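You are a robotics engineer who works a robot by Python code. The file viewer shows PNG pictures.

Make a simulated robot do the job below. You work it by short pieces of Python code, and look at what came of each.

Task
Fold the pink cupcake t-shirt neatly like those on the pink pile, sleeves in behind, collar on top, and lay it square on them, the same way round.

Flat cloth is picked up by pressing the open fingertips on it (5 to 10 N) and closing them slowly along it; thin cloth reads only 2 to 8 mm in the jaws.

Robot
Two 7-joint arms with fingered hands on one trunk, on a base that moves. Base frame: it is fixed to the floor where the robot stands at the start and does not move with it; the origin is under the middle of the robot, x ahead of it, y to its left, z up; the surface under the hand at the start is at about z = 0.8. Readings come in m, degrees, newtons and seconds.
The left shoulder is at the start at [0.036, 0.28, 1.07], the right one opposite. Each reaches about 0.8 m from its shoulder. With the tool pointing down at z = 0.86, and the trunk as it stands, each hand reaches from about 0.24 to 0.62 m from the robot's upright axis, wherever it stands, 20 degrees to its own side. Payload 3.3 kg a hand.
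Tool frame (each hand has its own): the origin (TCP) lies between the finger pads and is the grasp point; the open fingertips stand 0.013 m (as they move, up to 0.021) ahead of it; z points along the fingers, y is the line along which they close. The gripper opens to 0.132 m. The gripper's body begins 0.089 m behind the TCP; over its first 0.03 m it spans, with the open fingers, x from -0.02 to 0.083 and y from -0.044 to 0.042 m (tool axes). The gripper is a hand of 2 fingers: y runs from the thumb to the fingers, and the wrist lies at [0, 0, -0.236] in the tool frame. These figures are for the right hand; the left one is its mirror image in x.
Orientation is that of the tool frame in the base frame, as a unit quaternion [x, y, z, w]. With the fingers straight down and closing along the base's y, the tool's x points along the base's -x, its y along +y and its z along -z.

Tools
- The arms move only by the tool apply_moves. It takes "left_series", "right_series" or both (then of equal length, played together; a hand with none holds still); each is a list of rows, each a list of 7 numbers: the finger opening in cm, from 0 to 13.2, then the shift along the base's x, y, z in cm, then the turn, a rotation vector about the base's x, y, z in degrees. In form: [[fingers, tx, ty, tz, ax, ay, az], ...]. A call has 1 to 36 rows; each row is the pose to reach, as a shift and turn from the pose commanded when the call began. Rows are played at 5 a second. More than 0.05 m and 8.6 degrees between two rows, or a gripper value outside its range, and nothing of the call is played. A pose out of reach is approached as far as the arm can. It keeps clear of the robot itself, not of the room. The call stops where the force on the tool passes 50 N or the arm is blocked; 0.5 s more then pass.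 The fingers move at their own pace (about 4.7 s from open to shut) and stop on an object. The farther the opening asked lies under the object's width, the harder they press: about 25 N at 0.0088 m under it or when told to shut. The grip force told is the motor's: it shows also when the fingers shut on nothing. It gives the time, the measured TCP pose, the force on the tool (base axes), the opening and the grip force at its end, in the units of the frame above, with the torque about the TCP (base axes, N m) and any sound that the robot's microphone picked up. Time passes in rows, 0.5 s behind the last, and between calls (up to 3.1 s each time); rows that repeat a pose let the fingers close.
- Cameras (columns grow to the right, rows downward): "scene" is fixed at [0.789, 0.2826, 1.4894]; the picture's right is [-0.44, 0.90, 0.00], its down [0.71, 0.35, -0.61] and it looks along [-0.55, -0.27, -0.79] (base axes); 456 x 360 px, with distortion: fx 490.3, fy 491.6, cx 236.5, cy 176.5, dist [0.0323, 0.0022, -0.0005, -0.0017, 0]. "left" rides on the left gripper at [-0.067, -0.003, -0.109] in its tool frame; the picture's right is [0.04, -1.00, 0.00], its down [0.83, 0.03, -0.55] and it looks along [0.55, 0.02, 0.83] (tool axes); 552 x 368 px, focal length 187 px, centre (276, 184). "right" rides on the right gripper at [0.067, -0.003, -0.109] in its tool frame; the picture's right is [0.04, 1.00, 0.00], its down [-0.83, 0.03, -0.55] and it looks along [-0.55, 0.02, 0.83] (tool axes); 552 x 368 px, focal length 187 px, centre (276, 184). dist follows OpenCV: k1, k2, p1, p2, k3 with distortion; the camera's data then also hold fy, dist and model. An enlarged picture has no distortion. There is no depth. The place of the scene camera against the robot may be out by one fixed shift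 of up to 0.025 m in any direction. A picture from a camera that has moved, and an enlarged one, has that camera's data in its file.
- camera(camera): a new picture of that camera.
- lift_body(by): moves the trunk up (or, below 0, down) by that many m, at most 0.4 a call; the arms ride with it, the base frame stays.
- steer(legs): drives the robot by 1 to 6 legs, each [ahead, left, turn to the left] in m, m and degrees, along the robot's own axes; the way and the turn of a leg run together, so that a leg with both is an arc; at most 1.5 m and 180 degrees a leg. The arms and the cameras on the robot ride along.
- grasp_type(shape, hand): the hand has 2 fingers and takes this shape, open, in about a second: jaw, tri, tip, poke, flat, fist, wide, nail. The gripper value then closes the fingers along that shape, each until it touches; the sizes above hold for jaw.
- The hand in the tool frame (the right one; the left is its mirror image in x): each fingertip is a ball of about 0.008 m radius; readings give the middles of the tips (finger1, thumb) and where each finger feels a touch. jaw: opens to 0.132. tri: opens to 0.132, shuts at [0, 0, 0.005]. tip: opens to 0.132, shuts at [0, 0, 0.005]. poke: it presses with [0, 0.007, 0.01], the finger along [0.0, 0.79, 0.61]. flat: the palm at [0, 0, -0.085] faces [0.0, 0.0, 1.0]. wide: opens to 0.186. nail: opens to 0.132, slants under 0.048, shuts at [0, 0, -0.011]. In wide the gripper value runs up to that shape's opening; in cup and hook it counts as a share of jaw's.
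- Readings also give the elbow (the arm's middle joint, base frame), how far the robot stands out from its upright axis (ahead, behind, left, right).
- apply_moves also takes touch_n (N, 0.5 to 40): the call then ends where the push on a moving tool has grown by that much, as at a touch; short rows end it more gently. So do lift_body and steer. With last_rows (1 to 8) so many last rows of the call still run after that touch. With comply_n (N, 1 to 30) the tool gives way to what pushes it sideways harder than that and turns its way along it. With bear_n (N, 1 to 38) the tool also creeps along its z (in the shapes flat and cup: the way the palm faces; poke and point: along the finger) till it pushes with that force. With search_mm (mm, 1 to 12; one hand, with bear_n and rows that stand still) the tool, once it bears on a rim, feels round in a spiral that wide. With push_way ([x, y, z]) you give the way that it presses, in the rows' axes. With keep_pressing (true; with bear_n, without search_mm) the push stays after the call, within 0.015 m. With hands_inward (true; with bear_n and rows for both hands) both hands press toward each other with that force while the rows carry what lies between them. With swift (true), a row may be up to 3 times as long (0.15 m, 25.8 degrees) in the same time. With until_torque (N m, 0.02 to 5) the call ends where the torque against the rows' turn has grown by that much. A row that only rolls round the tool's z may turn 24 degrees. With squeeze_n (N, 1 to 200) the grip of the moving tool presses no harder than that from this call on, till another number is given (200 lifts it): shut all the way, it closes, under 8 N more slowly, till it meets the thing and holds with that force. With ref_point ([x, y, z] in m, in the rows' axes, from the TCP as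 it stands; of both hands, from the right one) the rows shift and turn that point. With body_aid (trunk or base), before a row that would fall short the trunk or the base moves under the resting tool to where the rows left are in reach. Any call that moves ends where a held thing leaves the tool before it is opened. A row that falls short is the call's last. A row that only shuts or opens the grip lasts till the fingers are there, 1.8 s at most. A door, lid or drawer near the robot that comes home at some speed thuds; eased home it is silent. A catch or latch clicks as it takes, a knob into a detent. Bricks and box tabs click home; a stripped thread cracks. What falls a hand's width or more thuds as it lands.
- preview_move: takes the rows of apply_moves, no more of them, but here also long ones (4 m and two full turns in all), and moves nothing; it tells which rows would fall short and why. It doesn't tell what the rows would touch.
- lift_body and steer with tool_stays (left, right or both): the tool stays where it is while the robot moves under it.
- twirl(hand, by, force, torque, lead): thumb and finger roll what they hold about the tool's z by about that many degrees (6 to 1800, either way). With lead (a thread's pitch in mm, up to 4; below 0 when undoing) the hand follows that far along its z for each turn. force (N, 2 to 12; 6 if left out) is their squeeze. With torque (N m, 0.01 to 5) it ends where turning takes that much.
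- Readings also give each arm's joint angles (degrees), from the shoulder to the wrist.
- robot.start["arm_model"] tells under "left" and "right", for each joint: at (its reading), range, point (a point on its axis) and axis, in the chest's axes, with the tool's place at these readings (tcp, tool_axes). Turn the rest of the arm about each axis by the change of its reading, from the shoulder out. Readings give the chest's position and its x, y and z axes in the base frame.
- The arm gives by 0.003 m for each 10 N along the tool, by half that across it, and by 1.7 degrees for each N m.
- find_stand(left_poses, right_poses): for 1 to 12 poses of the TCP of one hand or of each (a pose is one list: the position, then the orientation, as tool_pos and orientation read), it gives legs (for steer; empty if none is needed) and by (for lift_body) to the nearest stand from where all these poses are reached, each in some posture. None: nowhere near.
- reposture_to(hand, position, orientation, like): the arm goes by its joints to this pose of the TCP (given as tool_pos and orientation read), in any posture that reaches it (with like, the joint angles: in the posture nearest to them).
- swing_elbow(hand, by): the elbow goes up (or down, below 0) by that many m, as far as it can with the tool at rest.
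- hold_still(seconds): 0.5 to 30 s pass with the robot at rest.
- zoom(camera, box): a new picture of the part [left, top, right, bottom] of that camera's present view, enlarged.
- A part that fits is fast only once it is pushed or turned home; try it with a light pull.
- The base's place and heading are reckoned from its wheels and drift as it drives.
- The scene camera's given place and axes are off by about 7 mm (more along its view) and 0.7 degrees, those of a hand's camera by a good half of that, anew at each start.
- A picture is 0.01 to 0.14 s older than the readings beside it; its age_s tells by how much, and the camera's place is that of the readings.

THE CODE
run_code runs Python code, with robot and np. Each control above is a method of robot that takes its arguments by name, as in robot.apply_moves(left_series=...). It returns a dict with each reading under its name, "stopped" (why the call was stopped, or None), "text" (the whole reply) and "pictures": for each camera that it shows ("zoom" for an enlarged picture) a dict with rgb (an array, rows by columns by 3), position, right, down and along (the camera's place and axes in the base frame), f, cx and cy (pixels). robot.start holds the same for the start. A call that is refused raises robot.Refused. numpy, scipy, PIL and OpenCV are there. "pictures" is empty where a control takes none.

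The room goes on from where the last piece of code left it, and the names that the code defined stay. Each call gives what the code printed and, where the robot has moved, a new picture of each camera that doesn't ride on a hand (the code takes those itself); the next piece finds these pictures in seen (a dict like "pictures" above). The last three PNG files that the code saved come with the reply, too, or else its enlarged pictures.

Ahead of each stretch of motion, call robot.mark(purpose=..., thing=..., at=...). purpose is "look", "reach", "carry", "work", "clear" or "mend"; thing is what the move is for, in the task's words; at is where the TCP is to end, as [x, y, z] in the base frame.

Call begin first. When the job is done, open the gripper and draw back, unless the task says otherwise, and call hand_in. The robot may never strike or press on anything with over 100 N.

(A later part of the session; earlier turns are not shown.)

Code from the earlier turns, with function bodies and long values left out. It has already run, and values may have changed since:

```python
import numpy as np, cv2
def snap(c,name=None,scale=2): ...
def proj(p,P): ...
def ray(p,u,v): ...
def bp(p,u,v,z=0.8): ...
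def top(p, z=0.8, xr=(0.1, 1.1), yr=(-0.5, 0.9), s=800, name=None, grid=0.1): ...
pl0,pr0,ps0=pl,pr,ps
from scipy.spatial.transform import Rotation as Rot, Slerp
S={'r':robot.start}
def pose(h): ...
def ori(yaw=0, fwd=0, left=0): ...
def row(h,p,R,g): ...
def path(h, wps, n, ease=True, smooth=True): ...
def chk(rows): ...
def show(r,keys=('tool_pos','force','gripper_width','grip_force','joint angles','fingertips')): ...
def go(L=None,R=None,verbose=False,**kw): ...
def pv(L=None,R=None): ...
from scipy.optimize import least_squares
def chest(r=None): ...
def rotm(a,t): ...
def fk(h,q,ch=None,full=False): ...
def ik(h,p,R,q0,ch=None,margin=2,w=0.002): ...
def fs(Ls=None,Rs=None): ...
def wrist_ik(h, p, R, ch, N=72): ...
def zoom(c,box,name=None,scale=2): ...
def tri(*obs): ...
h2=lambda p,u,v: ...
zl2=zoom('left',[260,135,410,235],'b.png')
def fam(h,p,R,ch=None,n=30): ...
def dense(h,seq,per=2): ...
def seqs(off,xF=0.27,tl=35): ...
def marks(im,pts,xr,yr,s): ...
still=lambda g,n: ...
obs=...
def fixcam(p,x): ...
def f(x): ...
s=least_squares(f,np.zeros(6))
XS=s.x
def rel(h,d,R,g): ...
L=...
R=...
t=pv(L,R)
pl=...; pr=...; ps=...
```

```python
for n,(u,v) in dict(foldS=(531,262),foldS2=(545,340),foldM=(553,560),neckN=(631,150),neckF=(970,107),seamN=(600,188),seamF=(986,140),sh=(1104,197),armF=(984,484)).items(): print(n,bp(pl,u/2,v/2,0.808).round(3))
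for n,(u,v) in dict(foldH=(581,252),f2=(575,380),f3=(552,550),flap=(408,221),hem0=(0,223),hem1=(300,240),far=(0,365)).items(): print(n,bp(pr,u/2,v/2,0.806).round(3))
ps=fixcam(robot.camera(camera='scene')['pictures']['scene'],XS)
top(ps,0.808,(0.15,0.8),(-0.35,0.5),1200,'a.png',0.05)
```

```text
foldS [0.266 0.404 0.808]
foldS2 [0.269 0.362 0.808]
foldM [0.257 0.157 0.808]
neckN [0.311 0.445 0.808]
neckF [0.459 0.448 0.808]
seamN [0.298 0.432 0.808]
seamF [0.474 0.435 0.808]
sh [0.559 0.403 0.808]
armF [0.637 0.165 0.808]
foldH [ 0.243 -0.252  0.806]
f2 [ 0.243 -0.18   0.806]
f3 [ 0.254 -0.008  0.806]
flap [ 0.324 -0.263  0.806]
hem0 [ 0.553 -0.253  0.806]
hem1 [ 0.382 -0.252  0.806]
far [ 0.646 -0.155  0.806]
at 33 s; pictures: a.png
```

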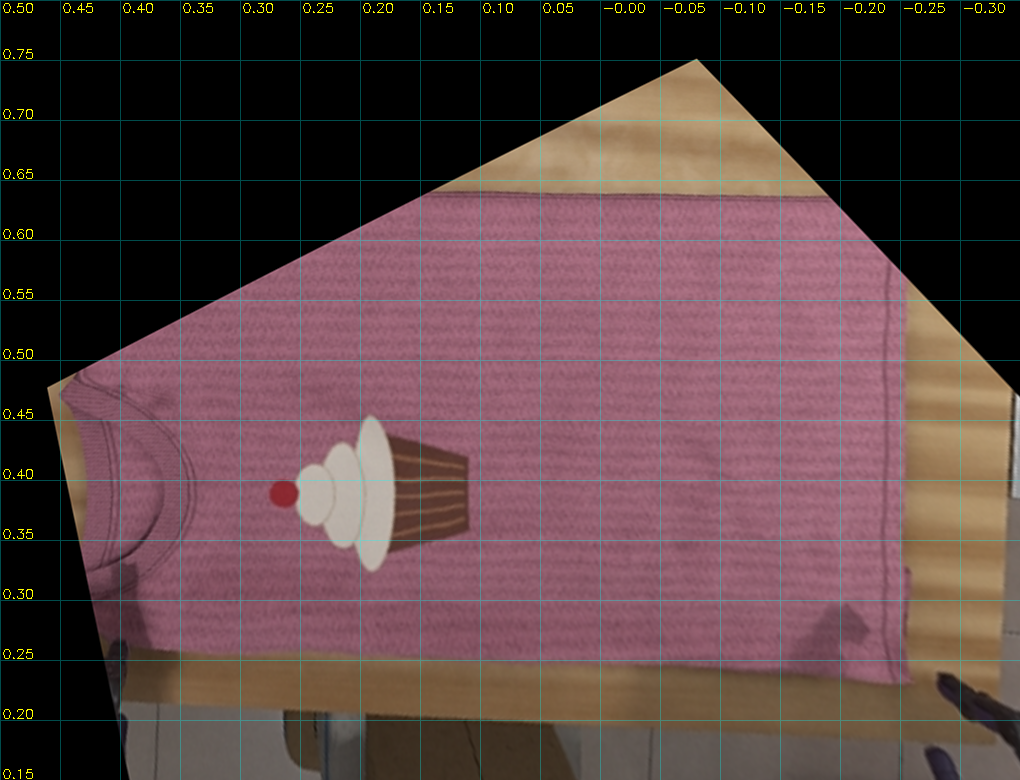

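```python
robot.mark(purpose='reach',thing='pink cupcake t-shirt, far fold line at shoulder and hem',at=[0.535,0.385,0.815])
L=path('left',[(1,[0.533,0.385,0.925],ori(89),4.5)],9)
R=path('right',[(1,[0.519,-0.232,0.925],ori(89),4.5)],9)
print(chk(L),chk(R)); t=pv(L,R)
if 'short' not in t['text']:
    r=go(L,R)
    r=robot.lift_body(by=-0.06); S['r']=r; show(r); print(r['chest position'])
    pl=snap('left'); pr=snap('right')
    a=[([0.535,0.385,0.812],ori(89)),([0.44,0.385,0.95],ori(89)),([0.33,0.385,1.07],ori(89)),([0.27,0.385,1.085],ori(89)),([0.40,0.385,0.94],ori(89)),([0.535,0.385,0.825],ori(89))]
    b=[(np.array(p)+[-0.015,-0.617,0],r_) for p,r_ in a]; a=[(np.array(p),r_) for p,r_ in a]
    pv(dense('left',a,4),dense('right',b,4))
```

```text
(np.float64(3.69), np.float64(0.98)) (np.float64(3.75), np.float64(0.93))
every row is in reach
left fingertips at the last pose, as now bent (base frame): [[0.503, 0.386, 0.921], [0.564, 0.385, 0.921]]
right fingertips at the last pose, as now bent (base frame): [[0.488, -0.232, 0.919], [0.55, -0.233, 0.919]]
t 36.2 stopped None
left {'tool_pos': [0.5368, 0.3854, 0.9256], 'force': [-0.2, -0.3, -0.1], 'gripper_width': 0.0442, 'grip_force': 0.0, 'joint angles': [95.7, 7.5, -134.0, 30.6, -68.8, 39.3, -62.2], 'fingertips': [[-0.0005, 0.0301, 0.0049], [-0.0003, -0.0312, 0.0047]]} z-axis [-0. -0. -1.]
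right {'tool_pos': [0.5189, -0.233, 0.9242], 'force': [-0.1, 0.0, 0.4], 'gripper_width': 0.0448, 'grip_force': 0.1, 'joint angles': [98.1, 16.9, -122.8, 46.8, -71.2, 25.6, -56.4], 'fingertips': [[0.0004, 0.0312, 0.0045], [-0.0009, -0.0313, 0.0048]]} z-axis [ 0.  0. -1.]
t 37.6 stopped None
left {'tool_pos': [0.5352, 0.3849, 0.8657], 'force': [0.0, 0.2, -0.6], 'gripper_width': 0.0442, 'grip_force': 0.1, 'joint angles': [100.6, 10.5, -138.1, 42.4, -61.3, 39.2, -52.7], 'fingertips': [[-0.0005, 0.0301, 0.0049], [-0.0003, -0.0312, 0.0047]]} z-axis [-0. -0. -1.]
right {'tool_pos': [0.5181, -0.2328, 0.8649], 'force': [-0.4, 0.1, 0.5], 'gripper_width': 0.0448, 'grip_force': 0.0, 'joint angles': [97.9, 18.2, -118.0, 47.2, -74.1, 21.7, -57.9], 'fingertips': [[0.0004, 0.0312, 0.0045], [-0.0009, -0.0313, 0.0048]]} z-axis [ 0. -0. -1.]
[0.0119, 0.0789, 1.1904]
every row is in reach
left fingertips at the last pose, as now bent (base frame): [[0.503, 0.386, 0.82], [0.564, 0.385, 0.82]]
right fingertips at the last pose, as now bent (base frame): [[0.49, -0.231, 0.819], [0.552, -0.232, 0.819]]
at 38 s; pictures: scene, left.png, right.png
```

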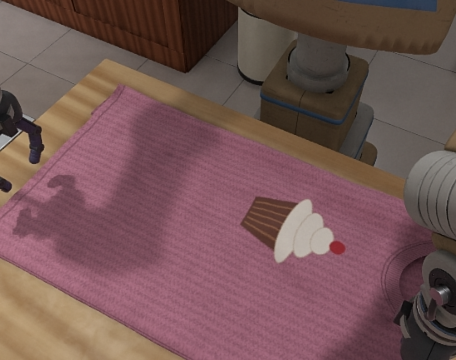

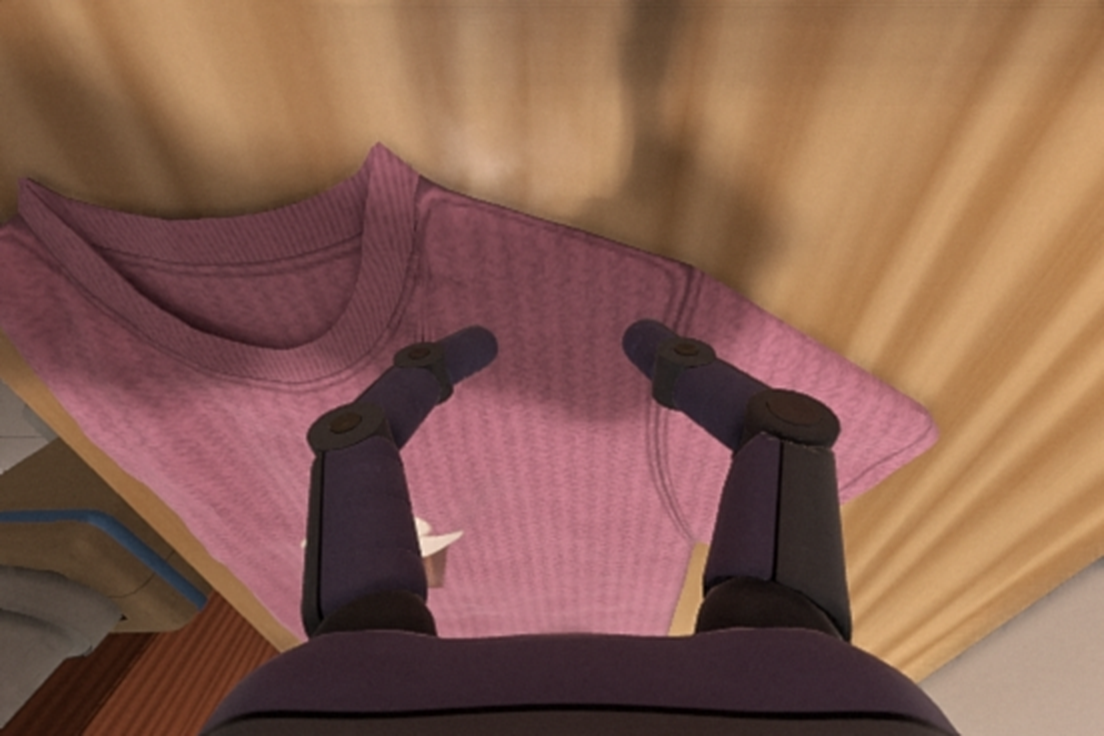

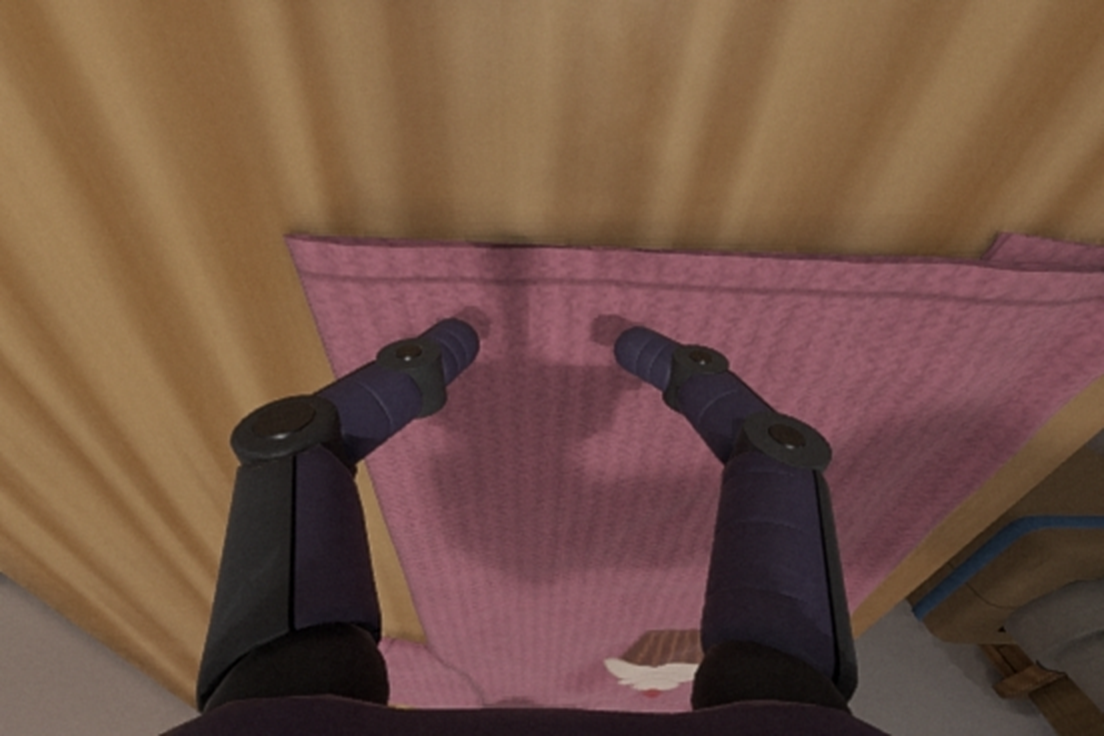

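```python
for n,(u,v) in dict(neckN=(22,178),neckF=(379,142),seamF=(420,176),sh=(700,267),mid=(560,221),tip=(937,428),armF=(693,541),fold=(100,452),fold2=(300,638)).items(): print(n,bp(pl,u/2,v/2,0.807).round(3))
for n,(u,v) in dict(hemF=(286,235),hem=(545,245),flap=(1000,233),fold=(1104,378),fold2=(860,605),far=(428,645)).items(): print(n,bp(pr,u/2,v/2,0.805).round(3))
```

```text
neckN [0.324 0.445 0.807]
neckF [0.472 0.449 0.807]
seamF [0.484 0.436 0.807]
sh [0.602 0.392 0.807]
mid [0.54  0.416 0.807]
tip [0.76  0.284 0.807]
armF [0.631 0.174 0.807]
fold [0.242 0.294 0.807]
fold2 [0.251 0.021 0.807]
hemF [ 0.634 -0.255  0.805]
hem [ 0.521 -0.253  0.805]
flap [ 0.323 -0.261  0.805]
fold [ 0.214 -0.186  0.805]
fold2 [0.226 0.071 0.805]
far [0.642 0.168 0.805]
at 38 s; pictures: none, as the robot has not moved
```

```python
L=path('left',[(1,[0.536,0.387,0.824],ori(89),4.5)],4)
R=path('right',[(1,[0.519,-0.232,0.824],ori(89),4.5)],4)
r=go(L,R)
r=go(still(4.5,6),still(4.5,6),bear_n=7)
if min(r['left_force'][2],r['right_force'][2])>4:
    robot.mark(purpose='work',thing='pinch the pink cupcake t-shirt on its far fold line',at=[0.536,0.387,0.815])
    cl=[[g,0,0,0,0,0,0] for g in list(np.linspace(4.1,0,11))+[0,0]]
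    r=go(cl,cl,bear_n=7)
pl=snap('left'); pr=snap('right')
```

```text
t 39.6 stopped None
left {'tool_pos': [0.5344, 0.3875, 0.8246], 'force': [0.1, 0.0, -0.4], 'gripper_width': 0.0442, 'grip_force': 0.0, 'joint angles': [94.0, 9.5, -136.7, 36.5, -59.8, 37.3, -54.7], 'fingertips': [[-0.0005, 0.0301, 0.0049], [-0.0003, -0.0312, 0.0047]]} z-axis [-0. -0. -1.]
right {'tool_pos': [0.5196, -0.2318, 0.8234], 'force': [-0.1, 0.1, 0.2], 'gripper_width': 0.0448, 'grip_force': 0.1, 'joint angles': [92.5, 15.7, -120.2, 41.7, -69.6, 22.4, -59.2], 'fingertips': [[0.0004, 0.0312, 0.0045], [-0.0009, -0.0313, 0.0048]]} z-axis [-0.  0. -1.]
t 40.9 stopped None
left {'tool_pos': [0.5347, 0.3875, 0.8155], 'force': [-1.1, 1.0, 7.3], 'gripper_width': 0.0454, 'grip_force': 0.1, 'joint angles': [92.1, 8.1, -138.7, 33.6, -58.2, 39.1, -54.3], 'fingertips': [[-0.0004, 0.0313, 0.0052], [0.0005, -0.0309, 0.006]]} z-axis [-0. -0. -1.]
right {'tool_pos': [0.5191, -0.2321, 0.8163], 'force': [-0.3, 0.7, 6.6], 'gripper_width': 0.0459, 'grip_force': 0.1, 'joint angles': [91.4, 15.0, -120.8, 40.1, -68.6, 22.9, -59.6], 'fingertips': [[0.001, 0.0304, 0.0046], [-0.0009, -0.0313, 0.0048]]} z-axis [ 0.  0. -1.]
t 47.0 stopped None
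left {'tool_pos': [0.5352, 0.3875, 0.8135], 'force': [1.6, 0.2, 5.8], 'gripper_width': 0.0112, 'grip_force': 24.6, 'joint angles': [92.0, 8.4, -138.2, 33.9, -58.1, 38.4, -54.3], 'fingertips': [[-0.0003, 0.0065, 0.0016], [0.0004, -0.0089, 0.0026]]} z-axis [ 0. -0. -1.]
right {'tool_pos': [0.5202, -0.2323, 0.8142], 'force': [1.2, 0.2, 7.3], 'gripper_width': 0.0109, 'grip_force': 25.1, 'joint angles': [91.2, 15.0, -120.8, 40.1, -68.3, 22.7, -59.5], 'fingertips': [[0.0, 0.0067, 0.0021], [0.0, -0.0081, 0.0015]]} z-axis [ 0. -0. -1.]
at 47 s; pictures: scene, left.png, right.png
```

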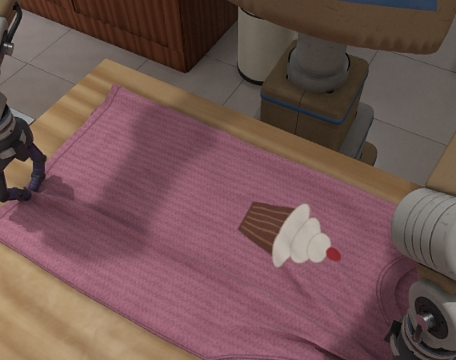

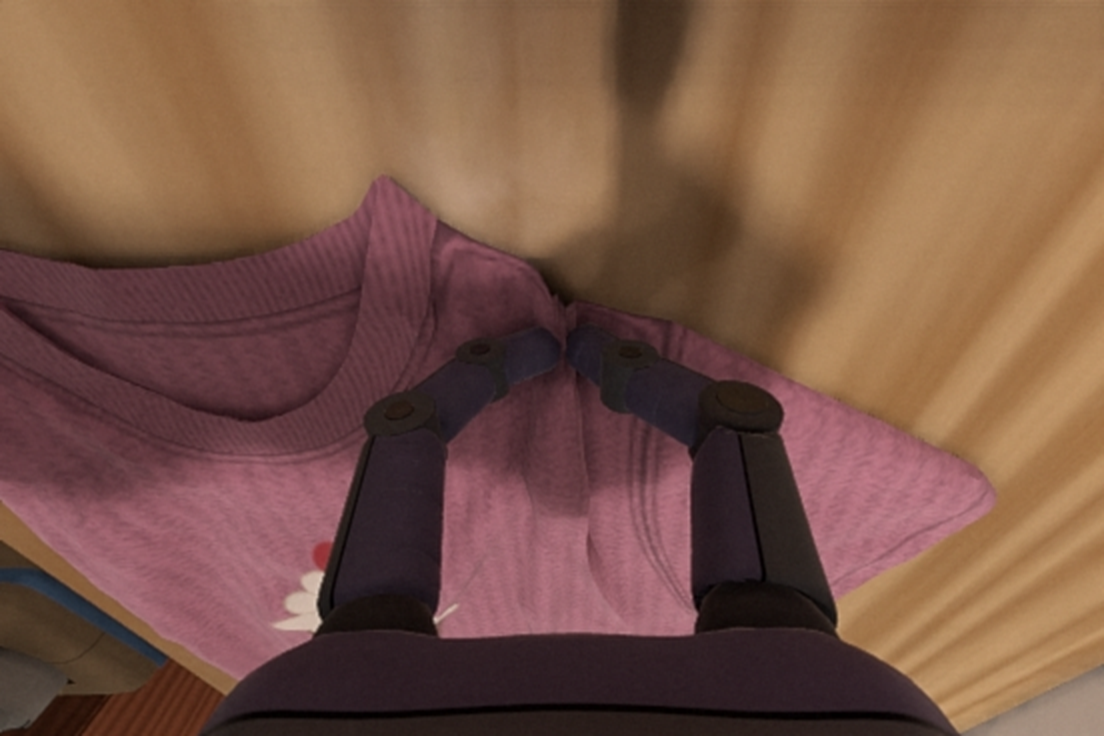

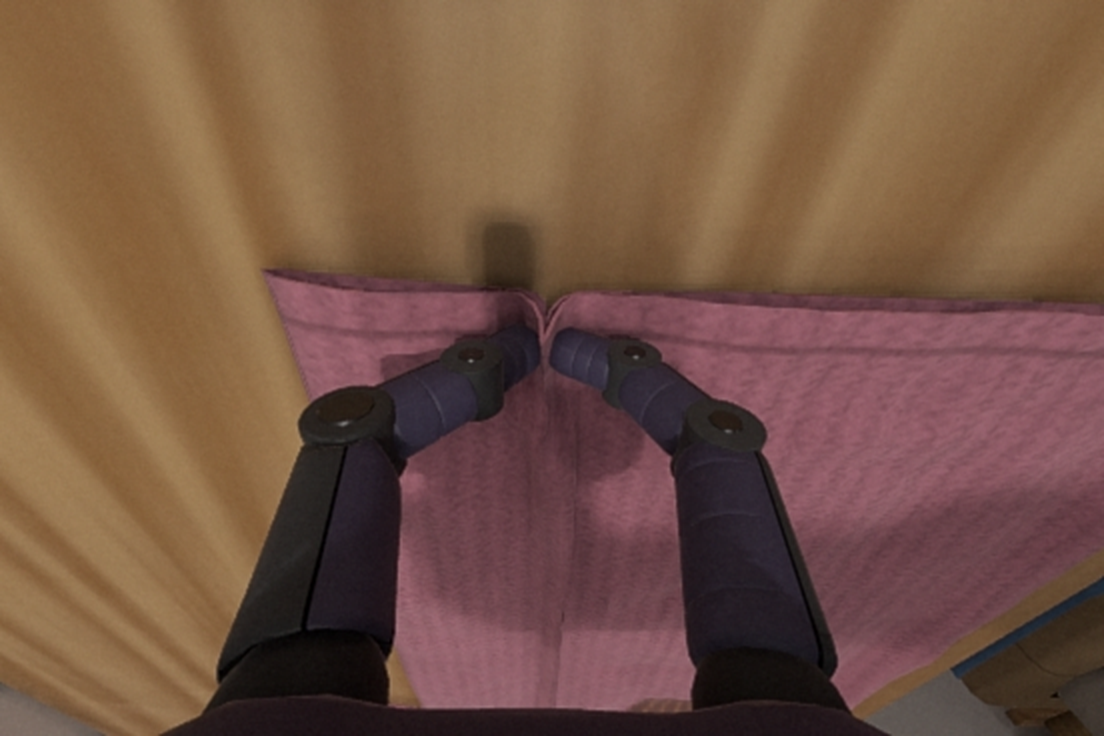

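```python
robot.mark(purpose='work',thing='fold the far side and sleeve of the t-shirt in behind',at=[0.30,0.39,1.06])
def arc(x0,xf,y0,y1):
    w=[]
    for t,(a,rad) in zip((0.2,0.4,0.6,0.8,1),((18,0.248),(36,0.243),(53,0.243),(70,0.247),(86,0.25))):
        w.append((t,[xf+rad*np.cos(np.radians(a)),y0+(y1-y0)*min(1,t*2.5),0.814+rad*np.sin(np.radians(a))],ori(89),0))
    return w
L=path('left',arc(0.535,0.283,0.3875,0.390),16)
R=path('right',arc(0.52,0.266,-0.2323,-0.2365),16)
print(chk(L),chk(R)); t=pv(L,R)
if 'short' not in t['text']:
    r=go(L,R)
    pl=snap('left'); pr=snap('right'); ps=snap('scene')
```

```text
(np.float64(2.84), np.float64(0.03)) (np.float64(2.83), np.float64(0.07))
every row is in reach
left fingertips at the last pose, as now bent (base frame): [[0.292, 0.39, 1.058], [0.308, 0.39, 1.058]]
right fingertips at the last pose, as now bent (base frame): [[0.276, -0.236, 1.059], [0.292, -0.236, 1.059]]
t 51.4 stopped None
left {'tool_pos': [0.2988, 0.3902, 1.0606], 'force': [0.3, -0.7, -1.1], 'gripper_width': 0.0109, 'grip_force': 24.6, 'joint angles': [149.5, 45.9, -121.7, 127.1, -77.7, 37.9, -16.8], 'fingertips': [[-0.0003, 0.0065, 0.0016], [0.0004, -0.0089, 0.0026]]} z-axis [-0. -0. -1.]
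right {'tool_pos': [0.2804, -0.2363, 1.0613], 'force': [0.0, 0.9, -0.1], 'gripper_width': 0.0109, 'grip_force': 25.2, 'joint angles': [151.6, 49.0, -120.7, 131.7, -78.7, 39.3, -12.5], 'fingertips': [[0.0, 0.0067, 0.0021], [0.0, -0.0081, 0.0015]]} z-axis [-0.01  0.01 -1.  ]
at 52 s; pictures: scene, left.png, right.png, scene.png
```

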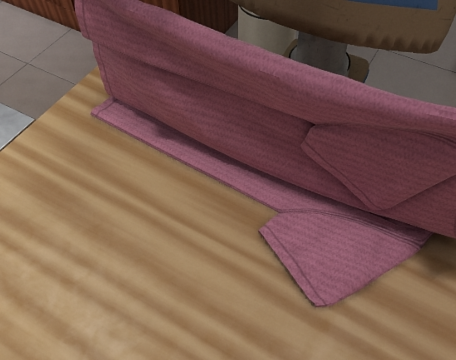

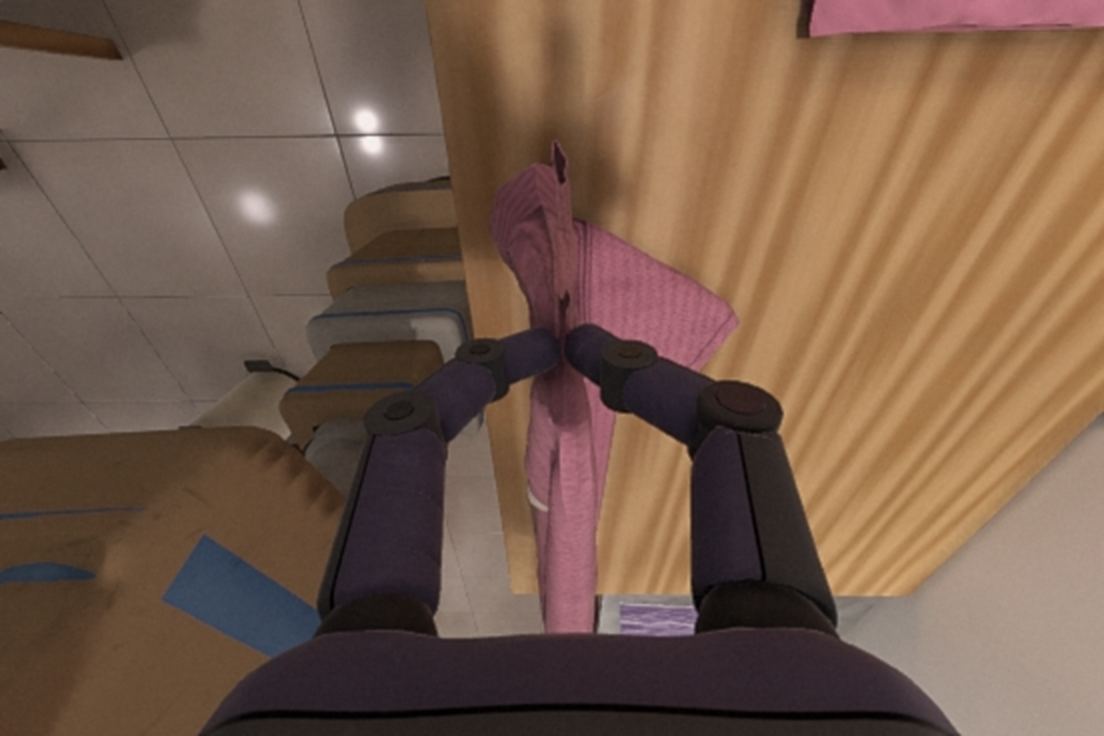

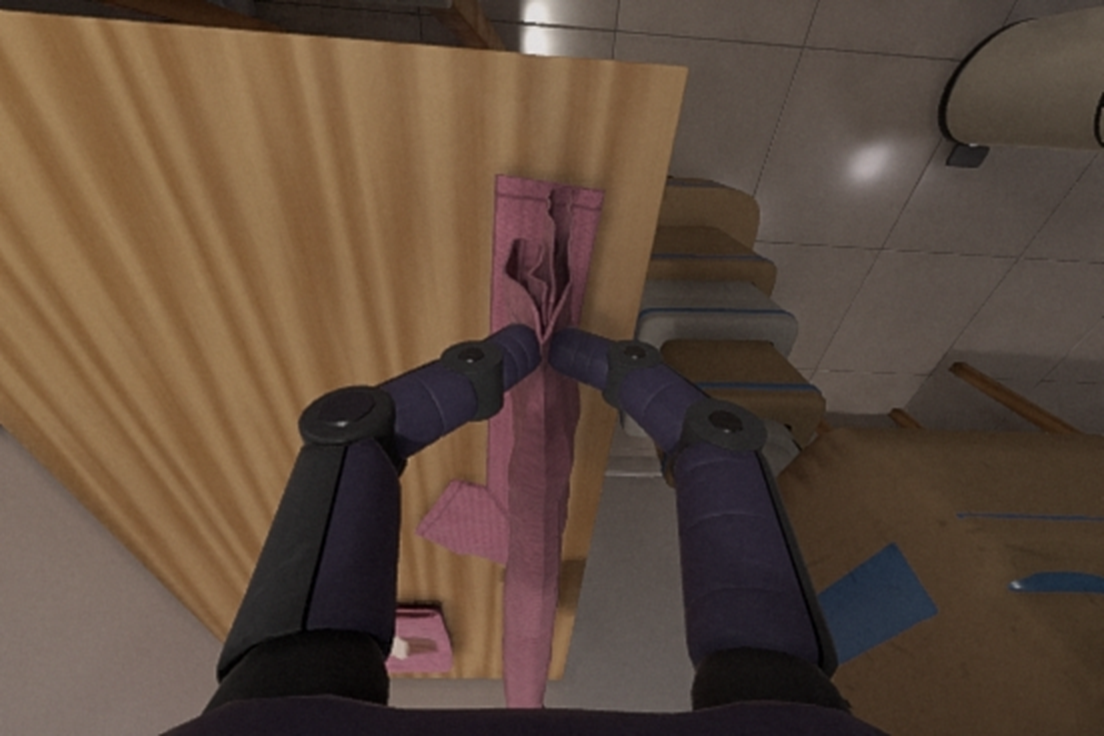

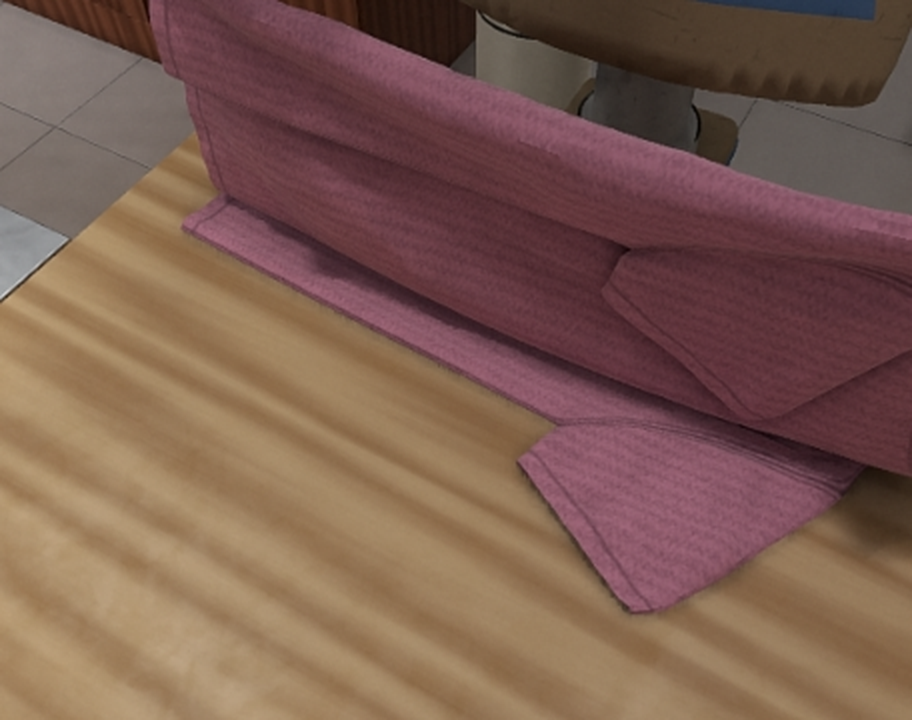

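```python
robot.mark(purpose='work',thing='fold the far side and sleeve of the t-shirt in behind',at=[0.532,0.39,0.825])
L=path('left',[(0.12,[0.305,0.3905,1.025],ori(89),0),(0.87,[0.497,0.3905,0.848],ori(89,-2),0),(1,[0.532,0.390,0.825],ori(89,-2),0)],19,smooth=False)
R=path('right',[(0.12,[0.287,-0.237,1.025],ori(89),0),(0.87,[0.478,-0.237,0.848],ori(89,-5),0),(1,[0.513,-0.2365,0.825],ori(89,-5),0)],19,smooth=False)
print(chk(L),chk(R)); t=pv(L,R)
if 'short' not in t['text']:
    r=go(L,R)
    pl=snap('left'); pr=snap('right')
    ps=fixcam(robot.camera(camera='scene')['pictures']['scene'],XS)
    top(ps,0.81,(0.15,0.8),(-0.35,0.5),1200,'a.png',0.05)
```

```text
(np.float64(2.25), np.float64(0.17)) (np.float64(2.24), np.float64(0.43))
every row is in reach
left fingertips at the last pose, as now bent (base frame): [[0.526, 0.39, 0.823], [0.542, 0.389, 0.822]]
right fingertips at the last pose, as now bent (base frame): [[0.508, -0.236, 0.824], [0.524, -0.236, 0.822]]
t 57.2 stopped None
left {'tool_pos': [0.5326, 0.3902, 0.8242], 'force': [-0.3, -0.1, -0.5], 'gripper_width': 0.0109, 'grip_force': 24.1, 'joint angles': [91.1, 5.3, -142.3, 27.0, -61.1, 45.3, -57.6], 'fingertips': [[-0.0003, 0.0065, 0.0016], [0.0004, -0.0089, 0.0026]]} z-axis [-0.03  0.   -1.  ]
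right {'tool_pos': [0.5155, -0.2367, 0.8248], 'force': [-0.6, 0.6, 0.3], 'gripper_width': 0.0109, 'grip_force': 24.8, 'joint angles': [92.3, 6.7, -142.0, 30.6, -63.6, 45.5, -56.7], 'fingertips': [[0.0, 0.0067, 0.0021], [0.0, -0.0081, 0.0015]]} z-axis [-0.09 -0.01 -1.  ]
at 57 s; pictures: scene, left.png, right.png, a.png
```

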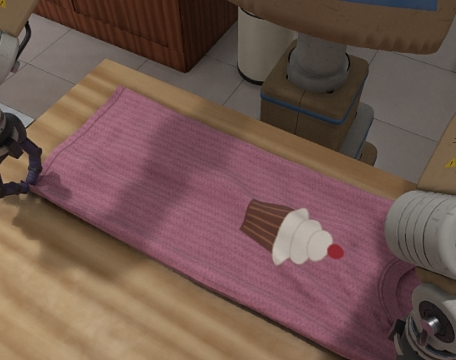

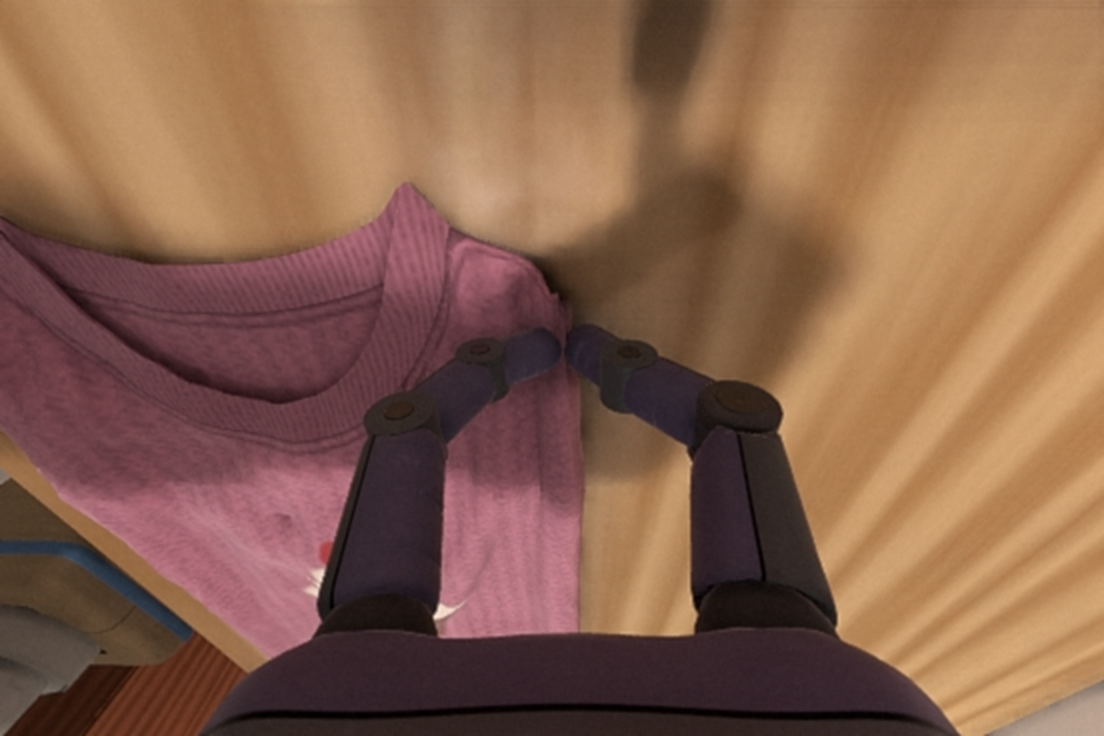

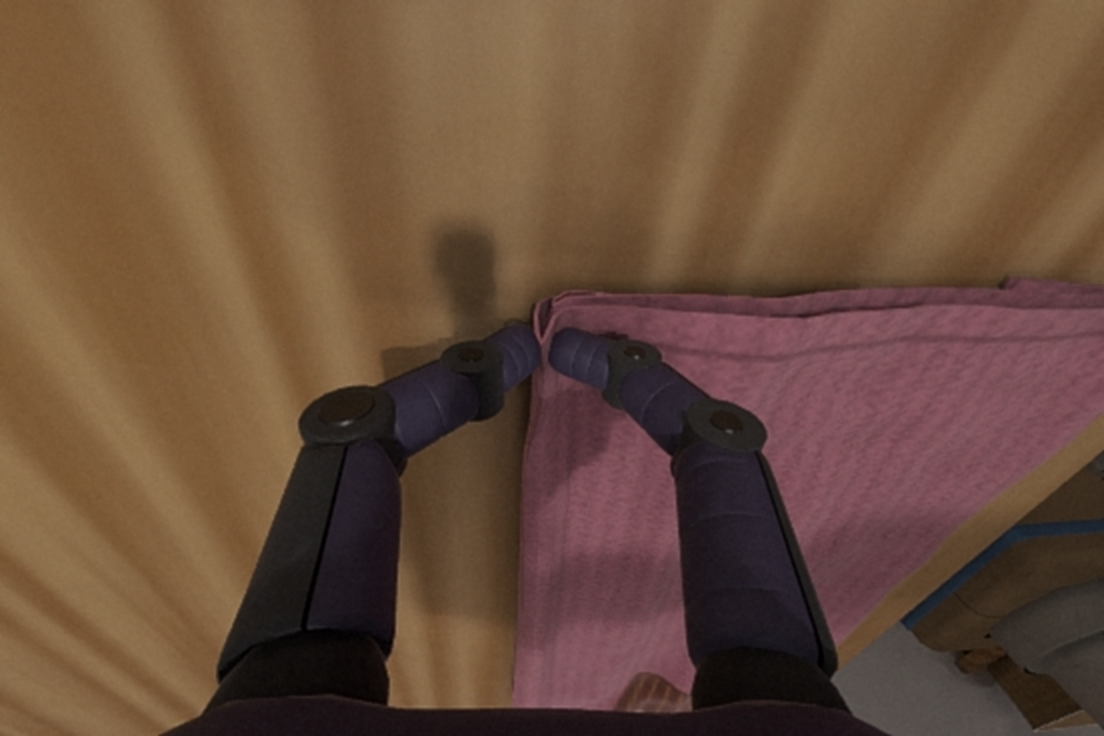

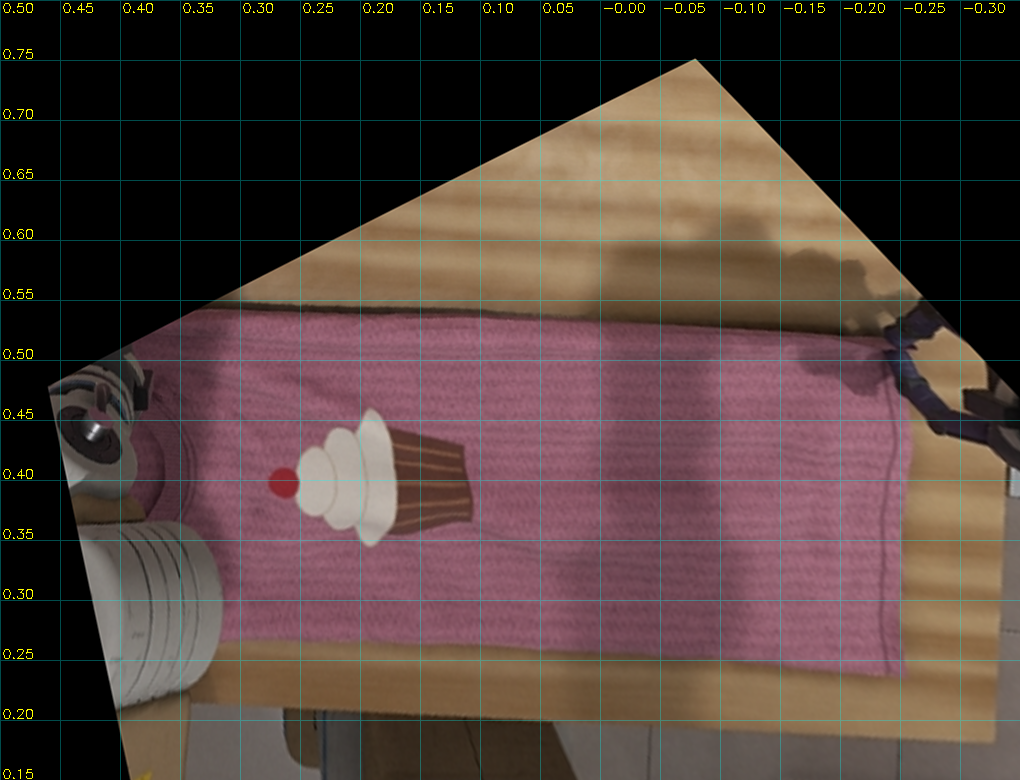

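```python
z1=zoom('scene',[170,140,400,330],'a.png'); z2=zoom('right',[250,290,400,368],'b.png'); z3=zoom('left',[100,230,300,330],'c.png')
```

```text
at 57 s; pictures: a.png, b.png, c.png
```

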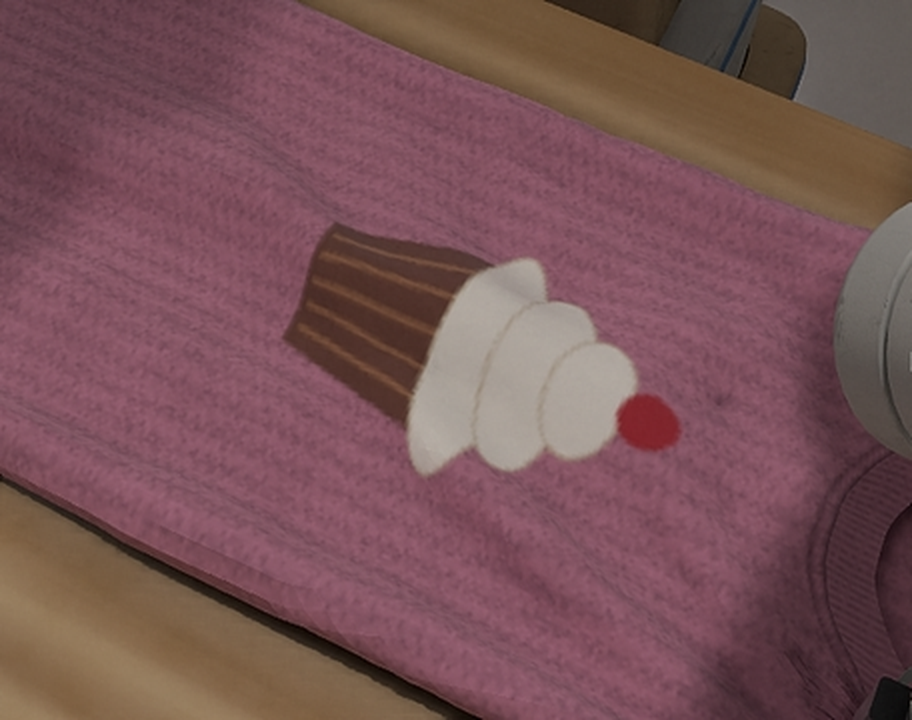

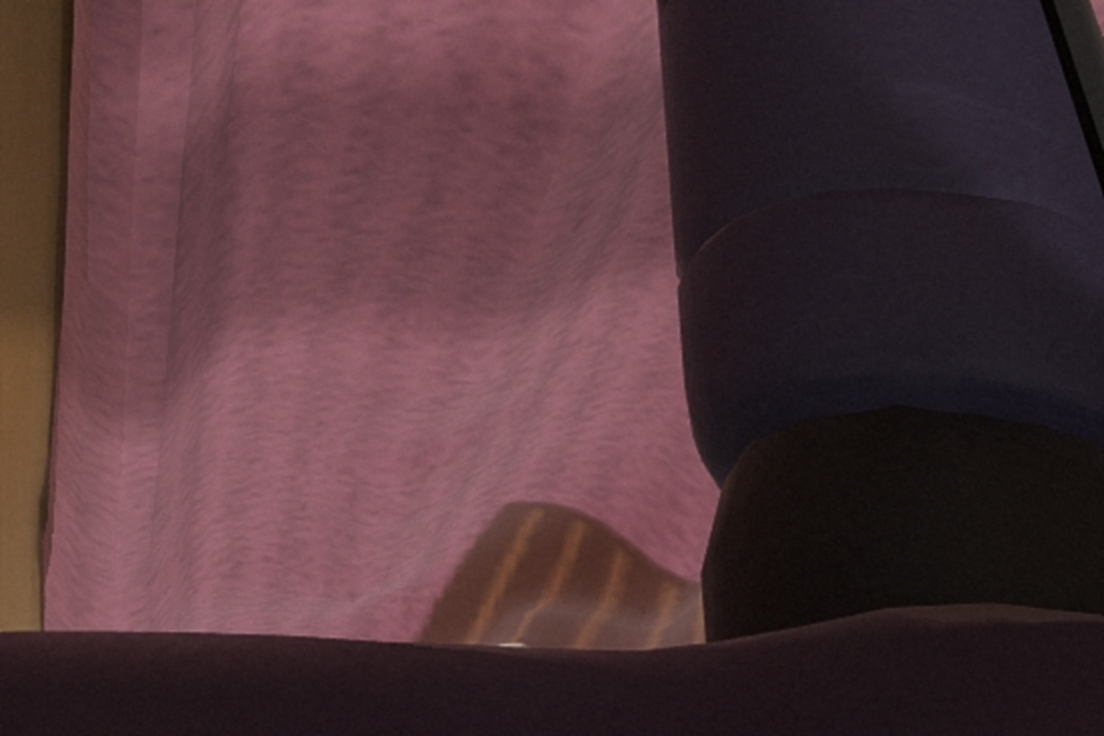

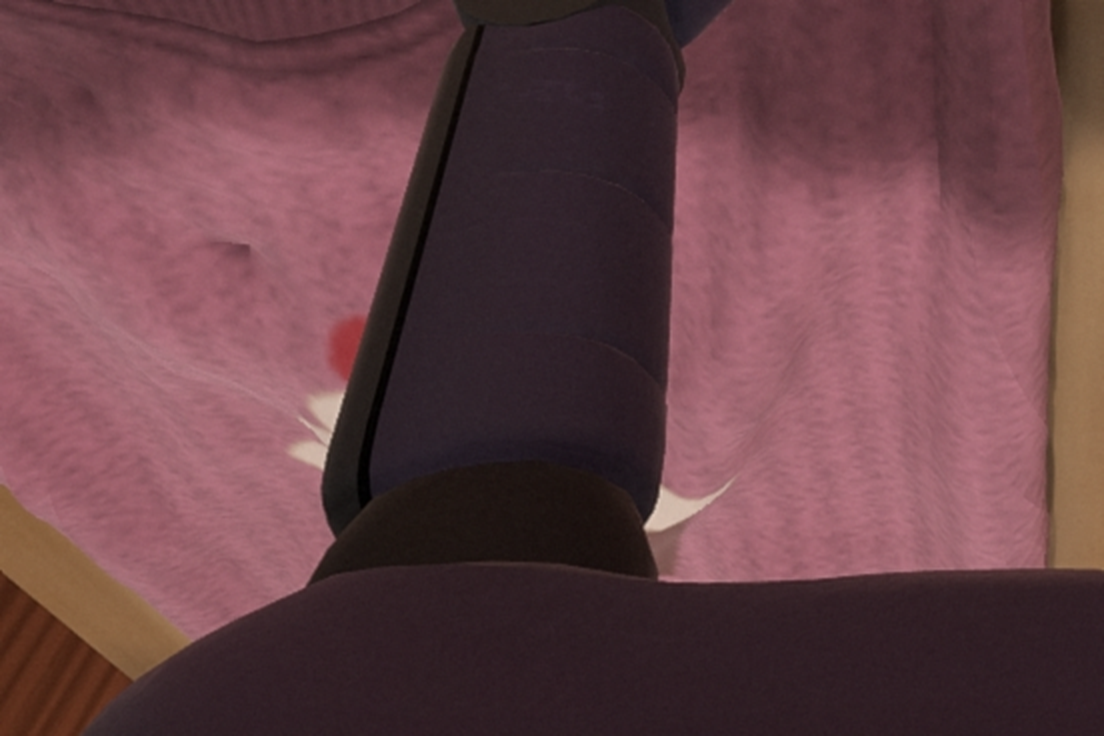

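```python
robot.mark(purpose='clear',thing='pink cupcake t-shirt, far fold',at=[0.53,0.39,0.88])
prof=[(0,1.5),(0,2.2),(0.001,2.8),(0.003,3.4),(0.008,4),(0.02,4.5),(0.038,5),(0.055,5.2)]
RL,RR=pose('left')[1],pose('right')[1]
L=[rel('left',[-0.15*z,0,z],Slerp([0,0.055],Rot.concatenate([RL,ori(89)]))(z),g) for z,g in prof]
R=[rel('right',[0,0,z],Slerp([0,0.055],Rot.concatenate([RR,ori(89)]))(z),g) for z,g in prof]
t=pv(L,R)
if 'short' not in t['text']:
    r=go(L,R)
    pl=snap('left'); pr=snap('right')
    ps=fixcam(robot.camera(camera='scene')['pictures']['scene'],XS)
    top(ps,0.81,(0.15,0.8),(-0.35,0.5),1200,'a.png',0.05)
    pl5,pr5,ps5=pl,pr,ps
d=ray(zl2,555/2,160/2); P=zl2['position']+d*(0.112-zl2['position'][0])/d[0]; print('gray top',P, bp(zl2,335/2,103/2,P[2]-0.02), bp(zl2,770/2,110/2,P[2]))
```

```text
every row is in reach
left fingertips at the last pose, as now bent (base frame): [[0.517, 0.39, 0.878], [0.533, 0.389, 0.878]]
right fingertips at the last pose, as now bent (base frame): [[0.509, -0.236, 0.878], [0.525, -0.236, 0.878]]
t 61.1 stopped None
left {'tool_pos': [0.5244, 0.3898, 0.8803], 'force': [-0.3, 0.2, -0.4], 'gripper_width': 0.0524, 'grip_force': 0.1, 'joint angles': [99.8, 14.9, -122.9, 42.9, -73.8, 27.8, -61.4], 'fingertips': [[0.0001, 0.0338, 0.0048], [0.0003, -0.0339, 0.0039]]} z-axis [-0.  0. -1.]
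right {'tool_pos': [0.5148, -0.2362, 0.8801], 'force': [-0.2, 0.0, 0.1], 'gripper_width': 0.0504, 'grip_force': 0.0, 'joint angles': [102.2, 20.1, -122.8, 54.0, -71.0, 24.7, -53.5], 'fingertips': [[0.0001, 0.0344, 0.0057], [0.0003, -0.0335, 0.0055]]} z-axis [ 0.01  0.   -1.  ]
gray top [0.112      0.00965282 0.70504696] [0.14200545 0.12760291 0.68504696] [ 0.13609671 -0.10106132  0.70504696]
at 61 s; pictures: scene, left.png, right.png, a.png
```

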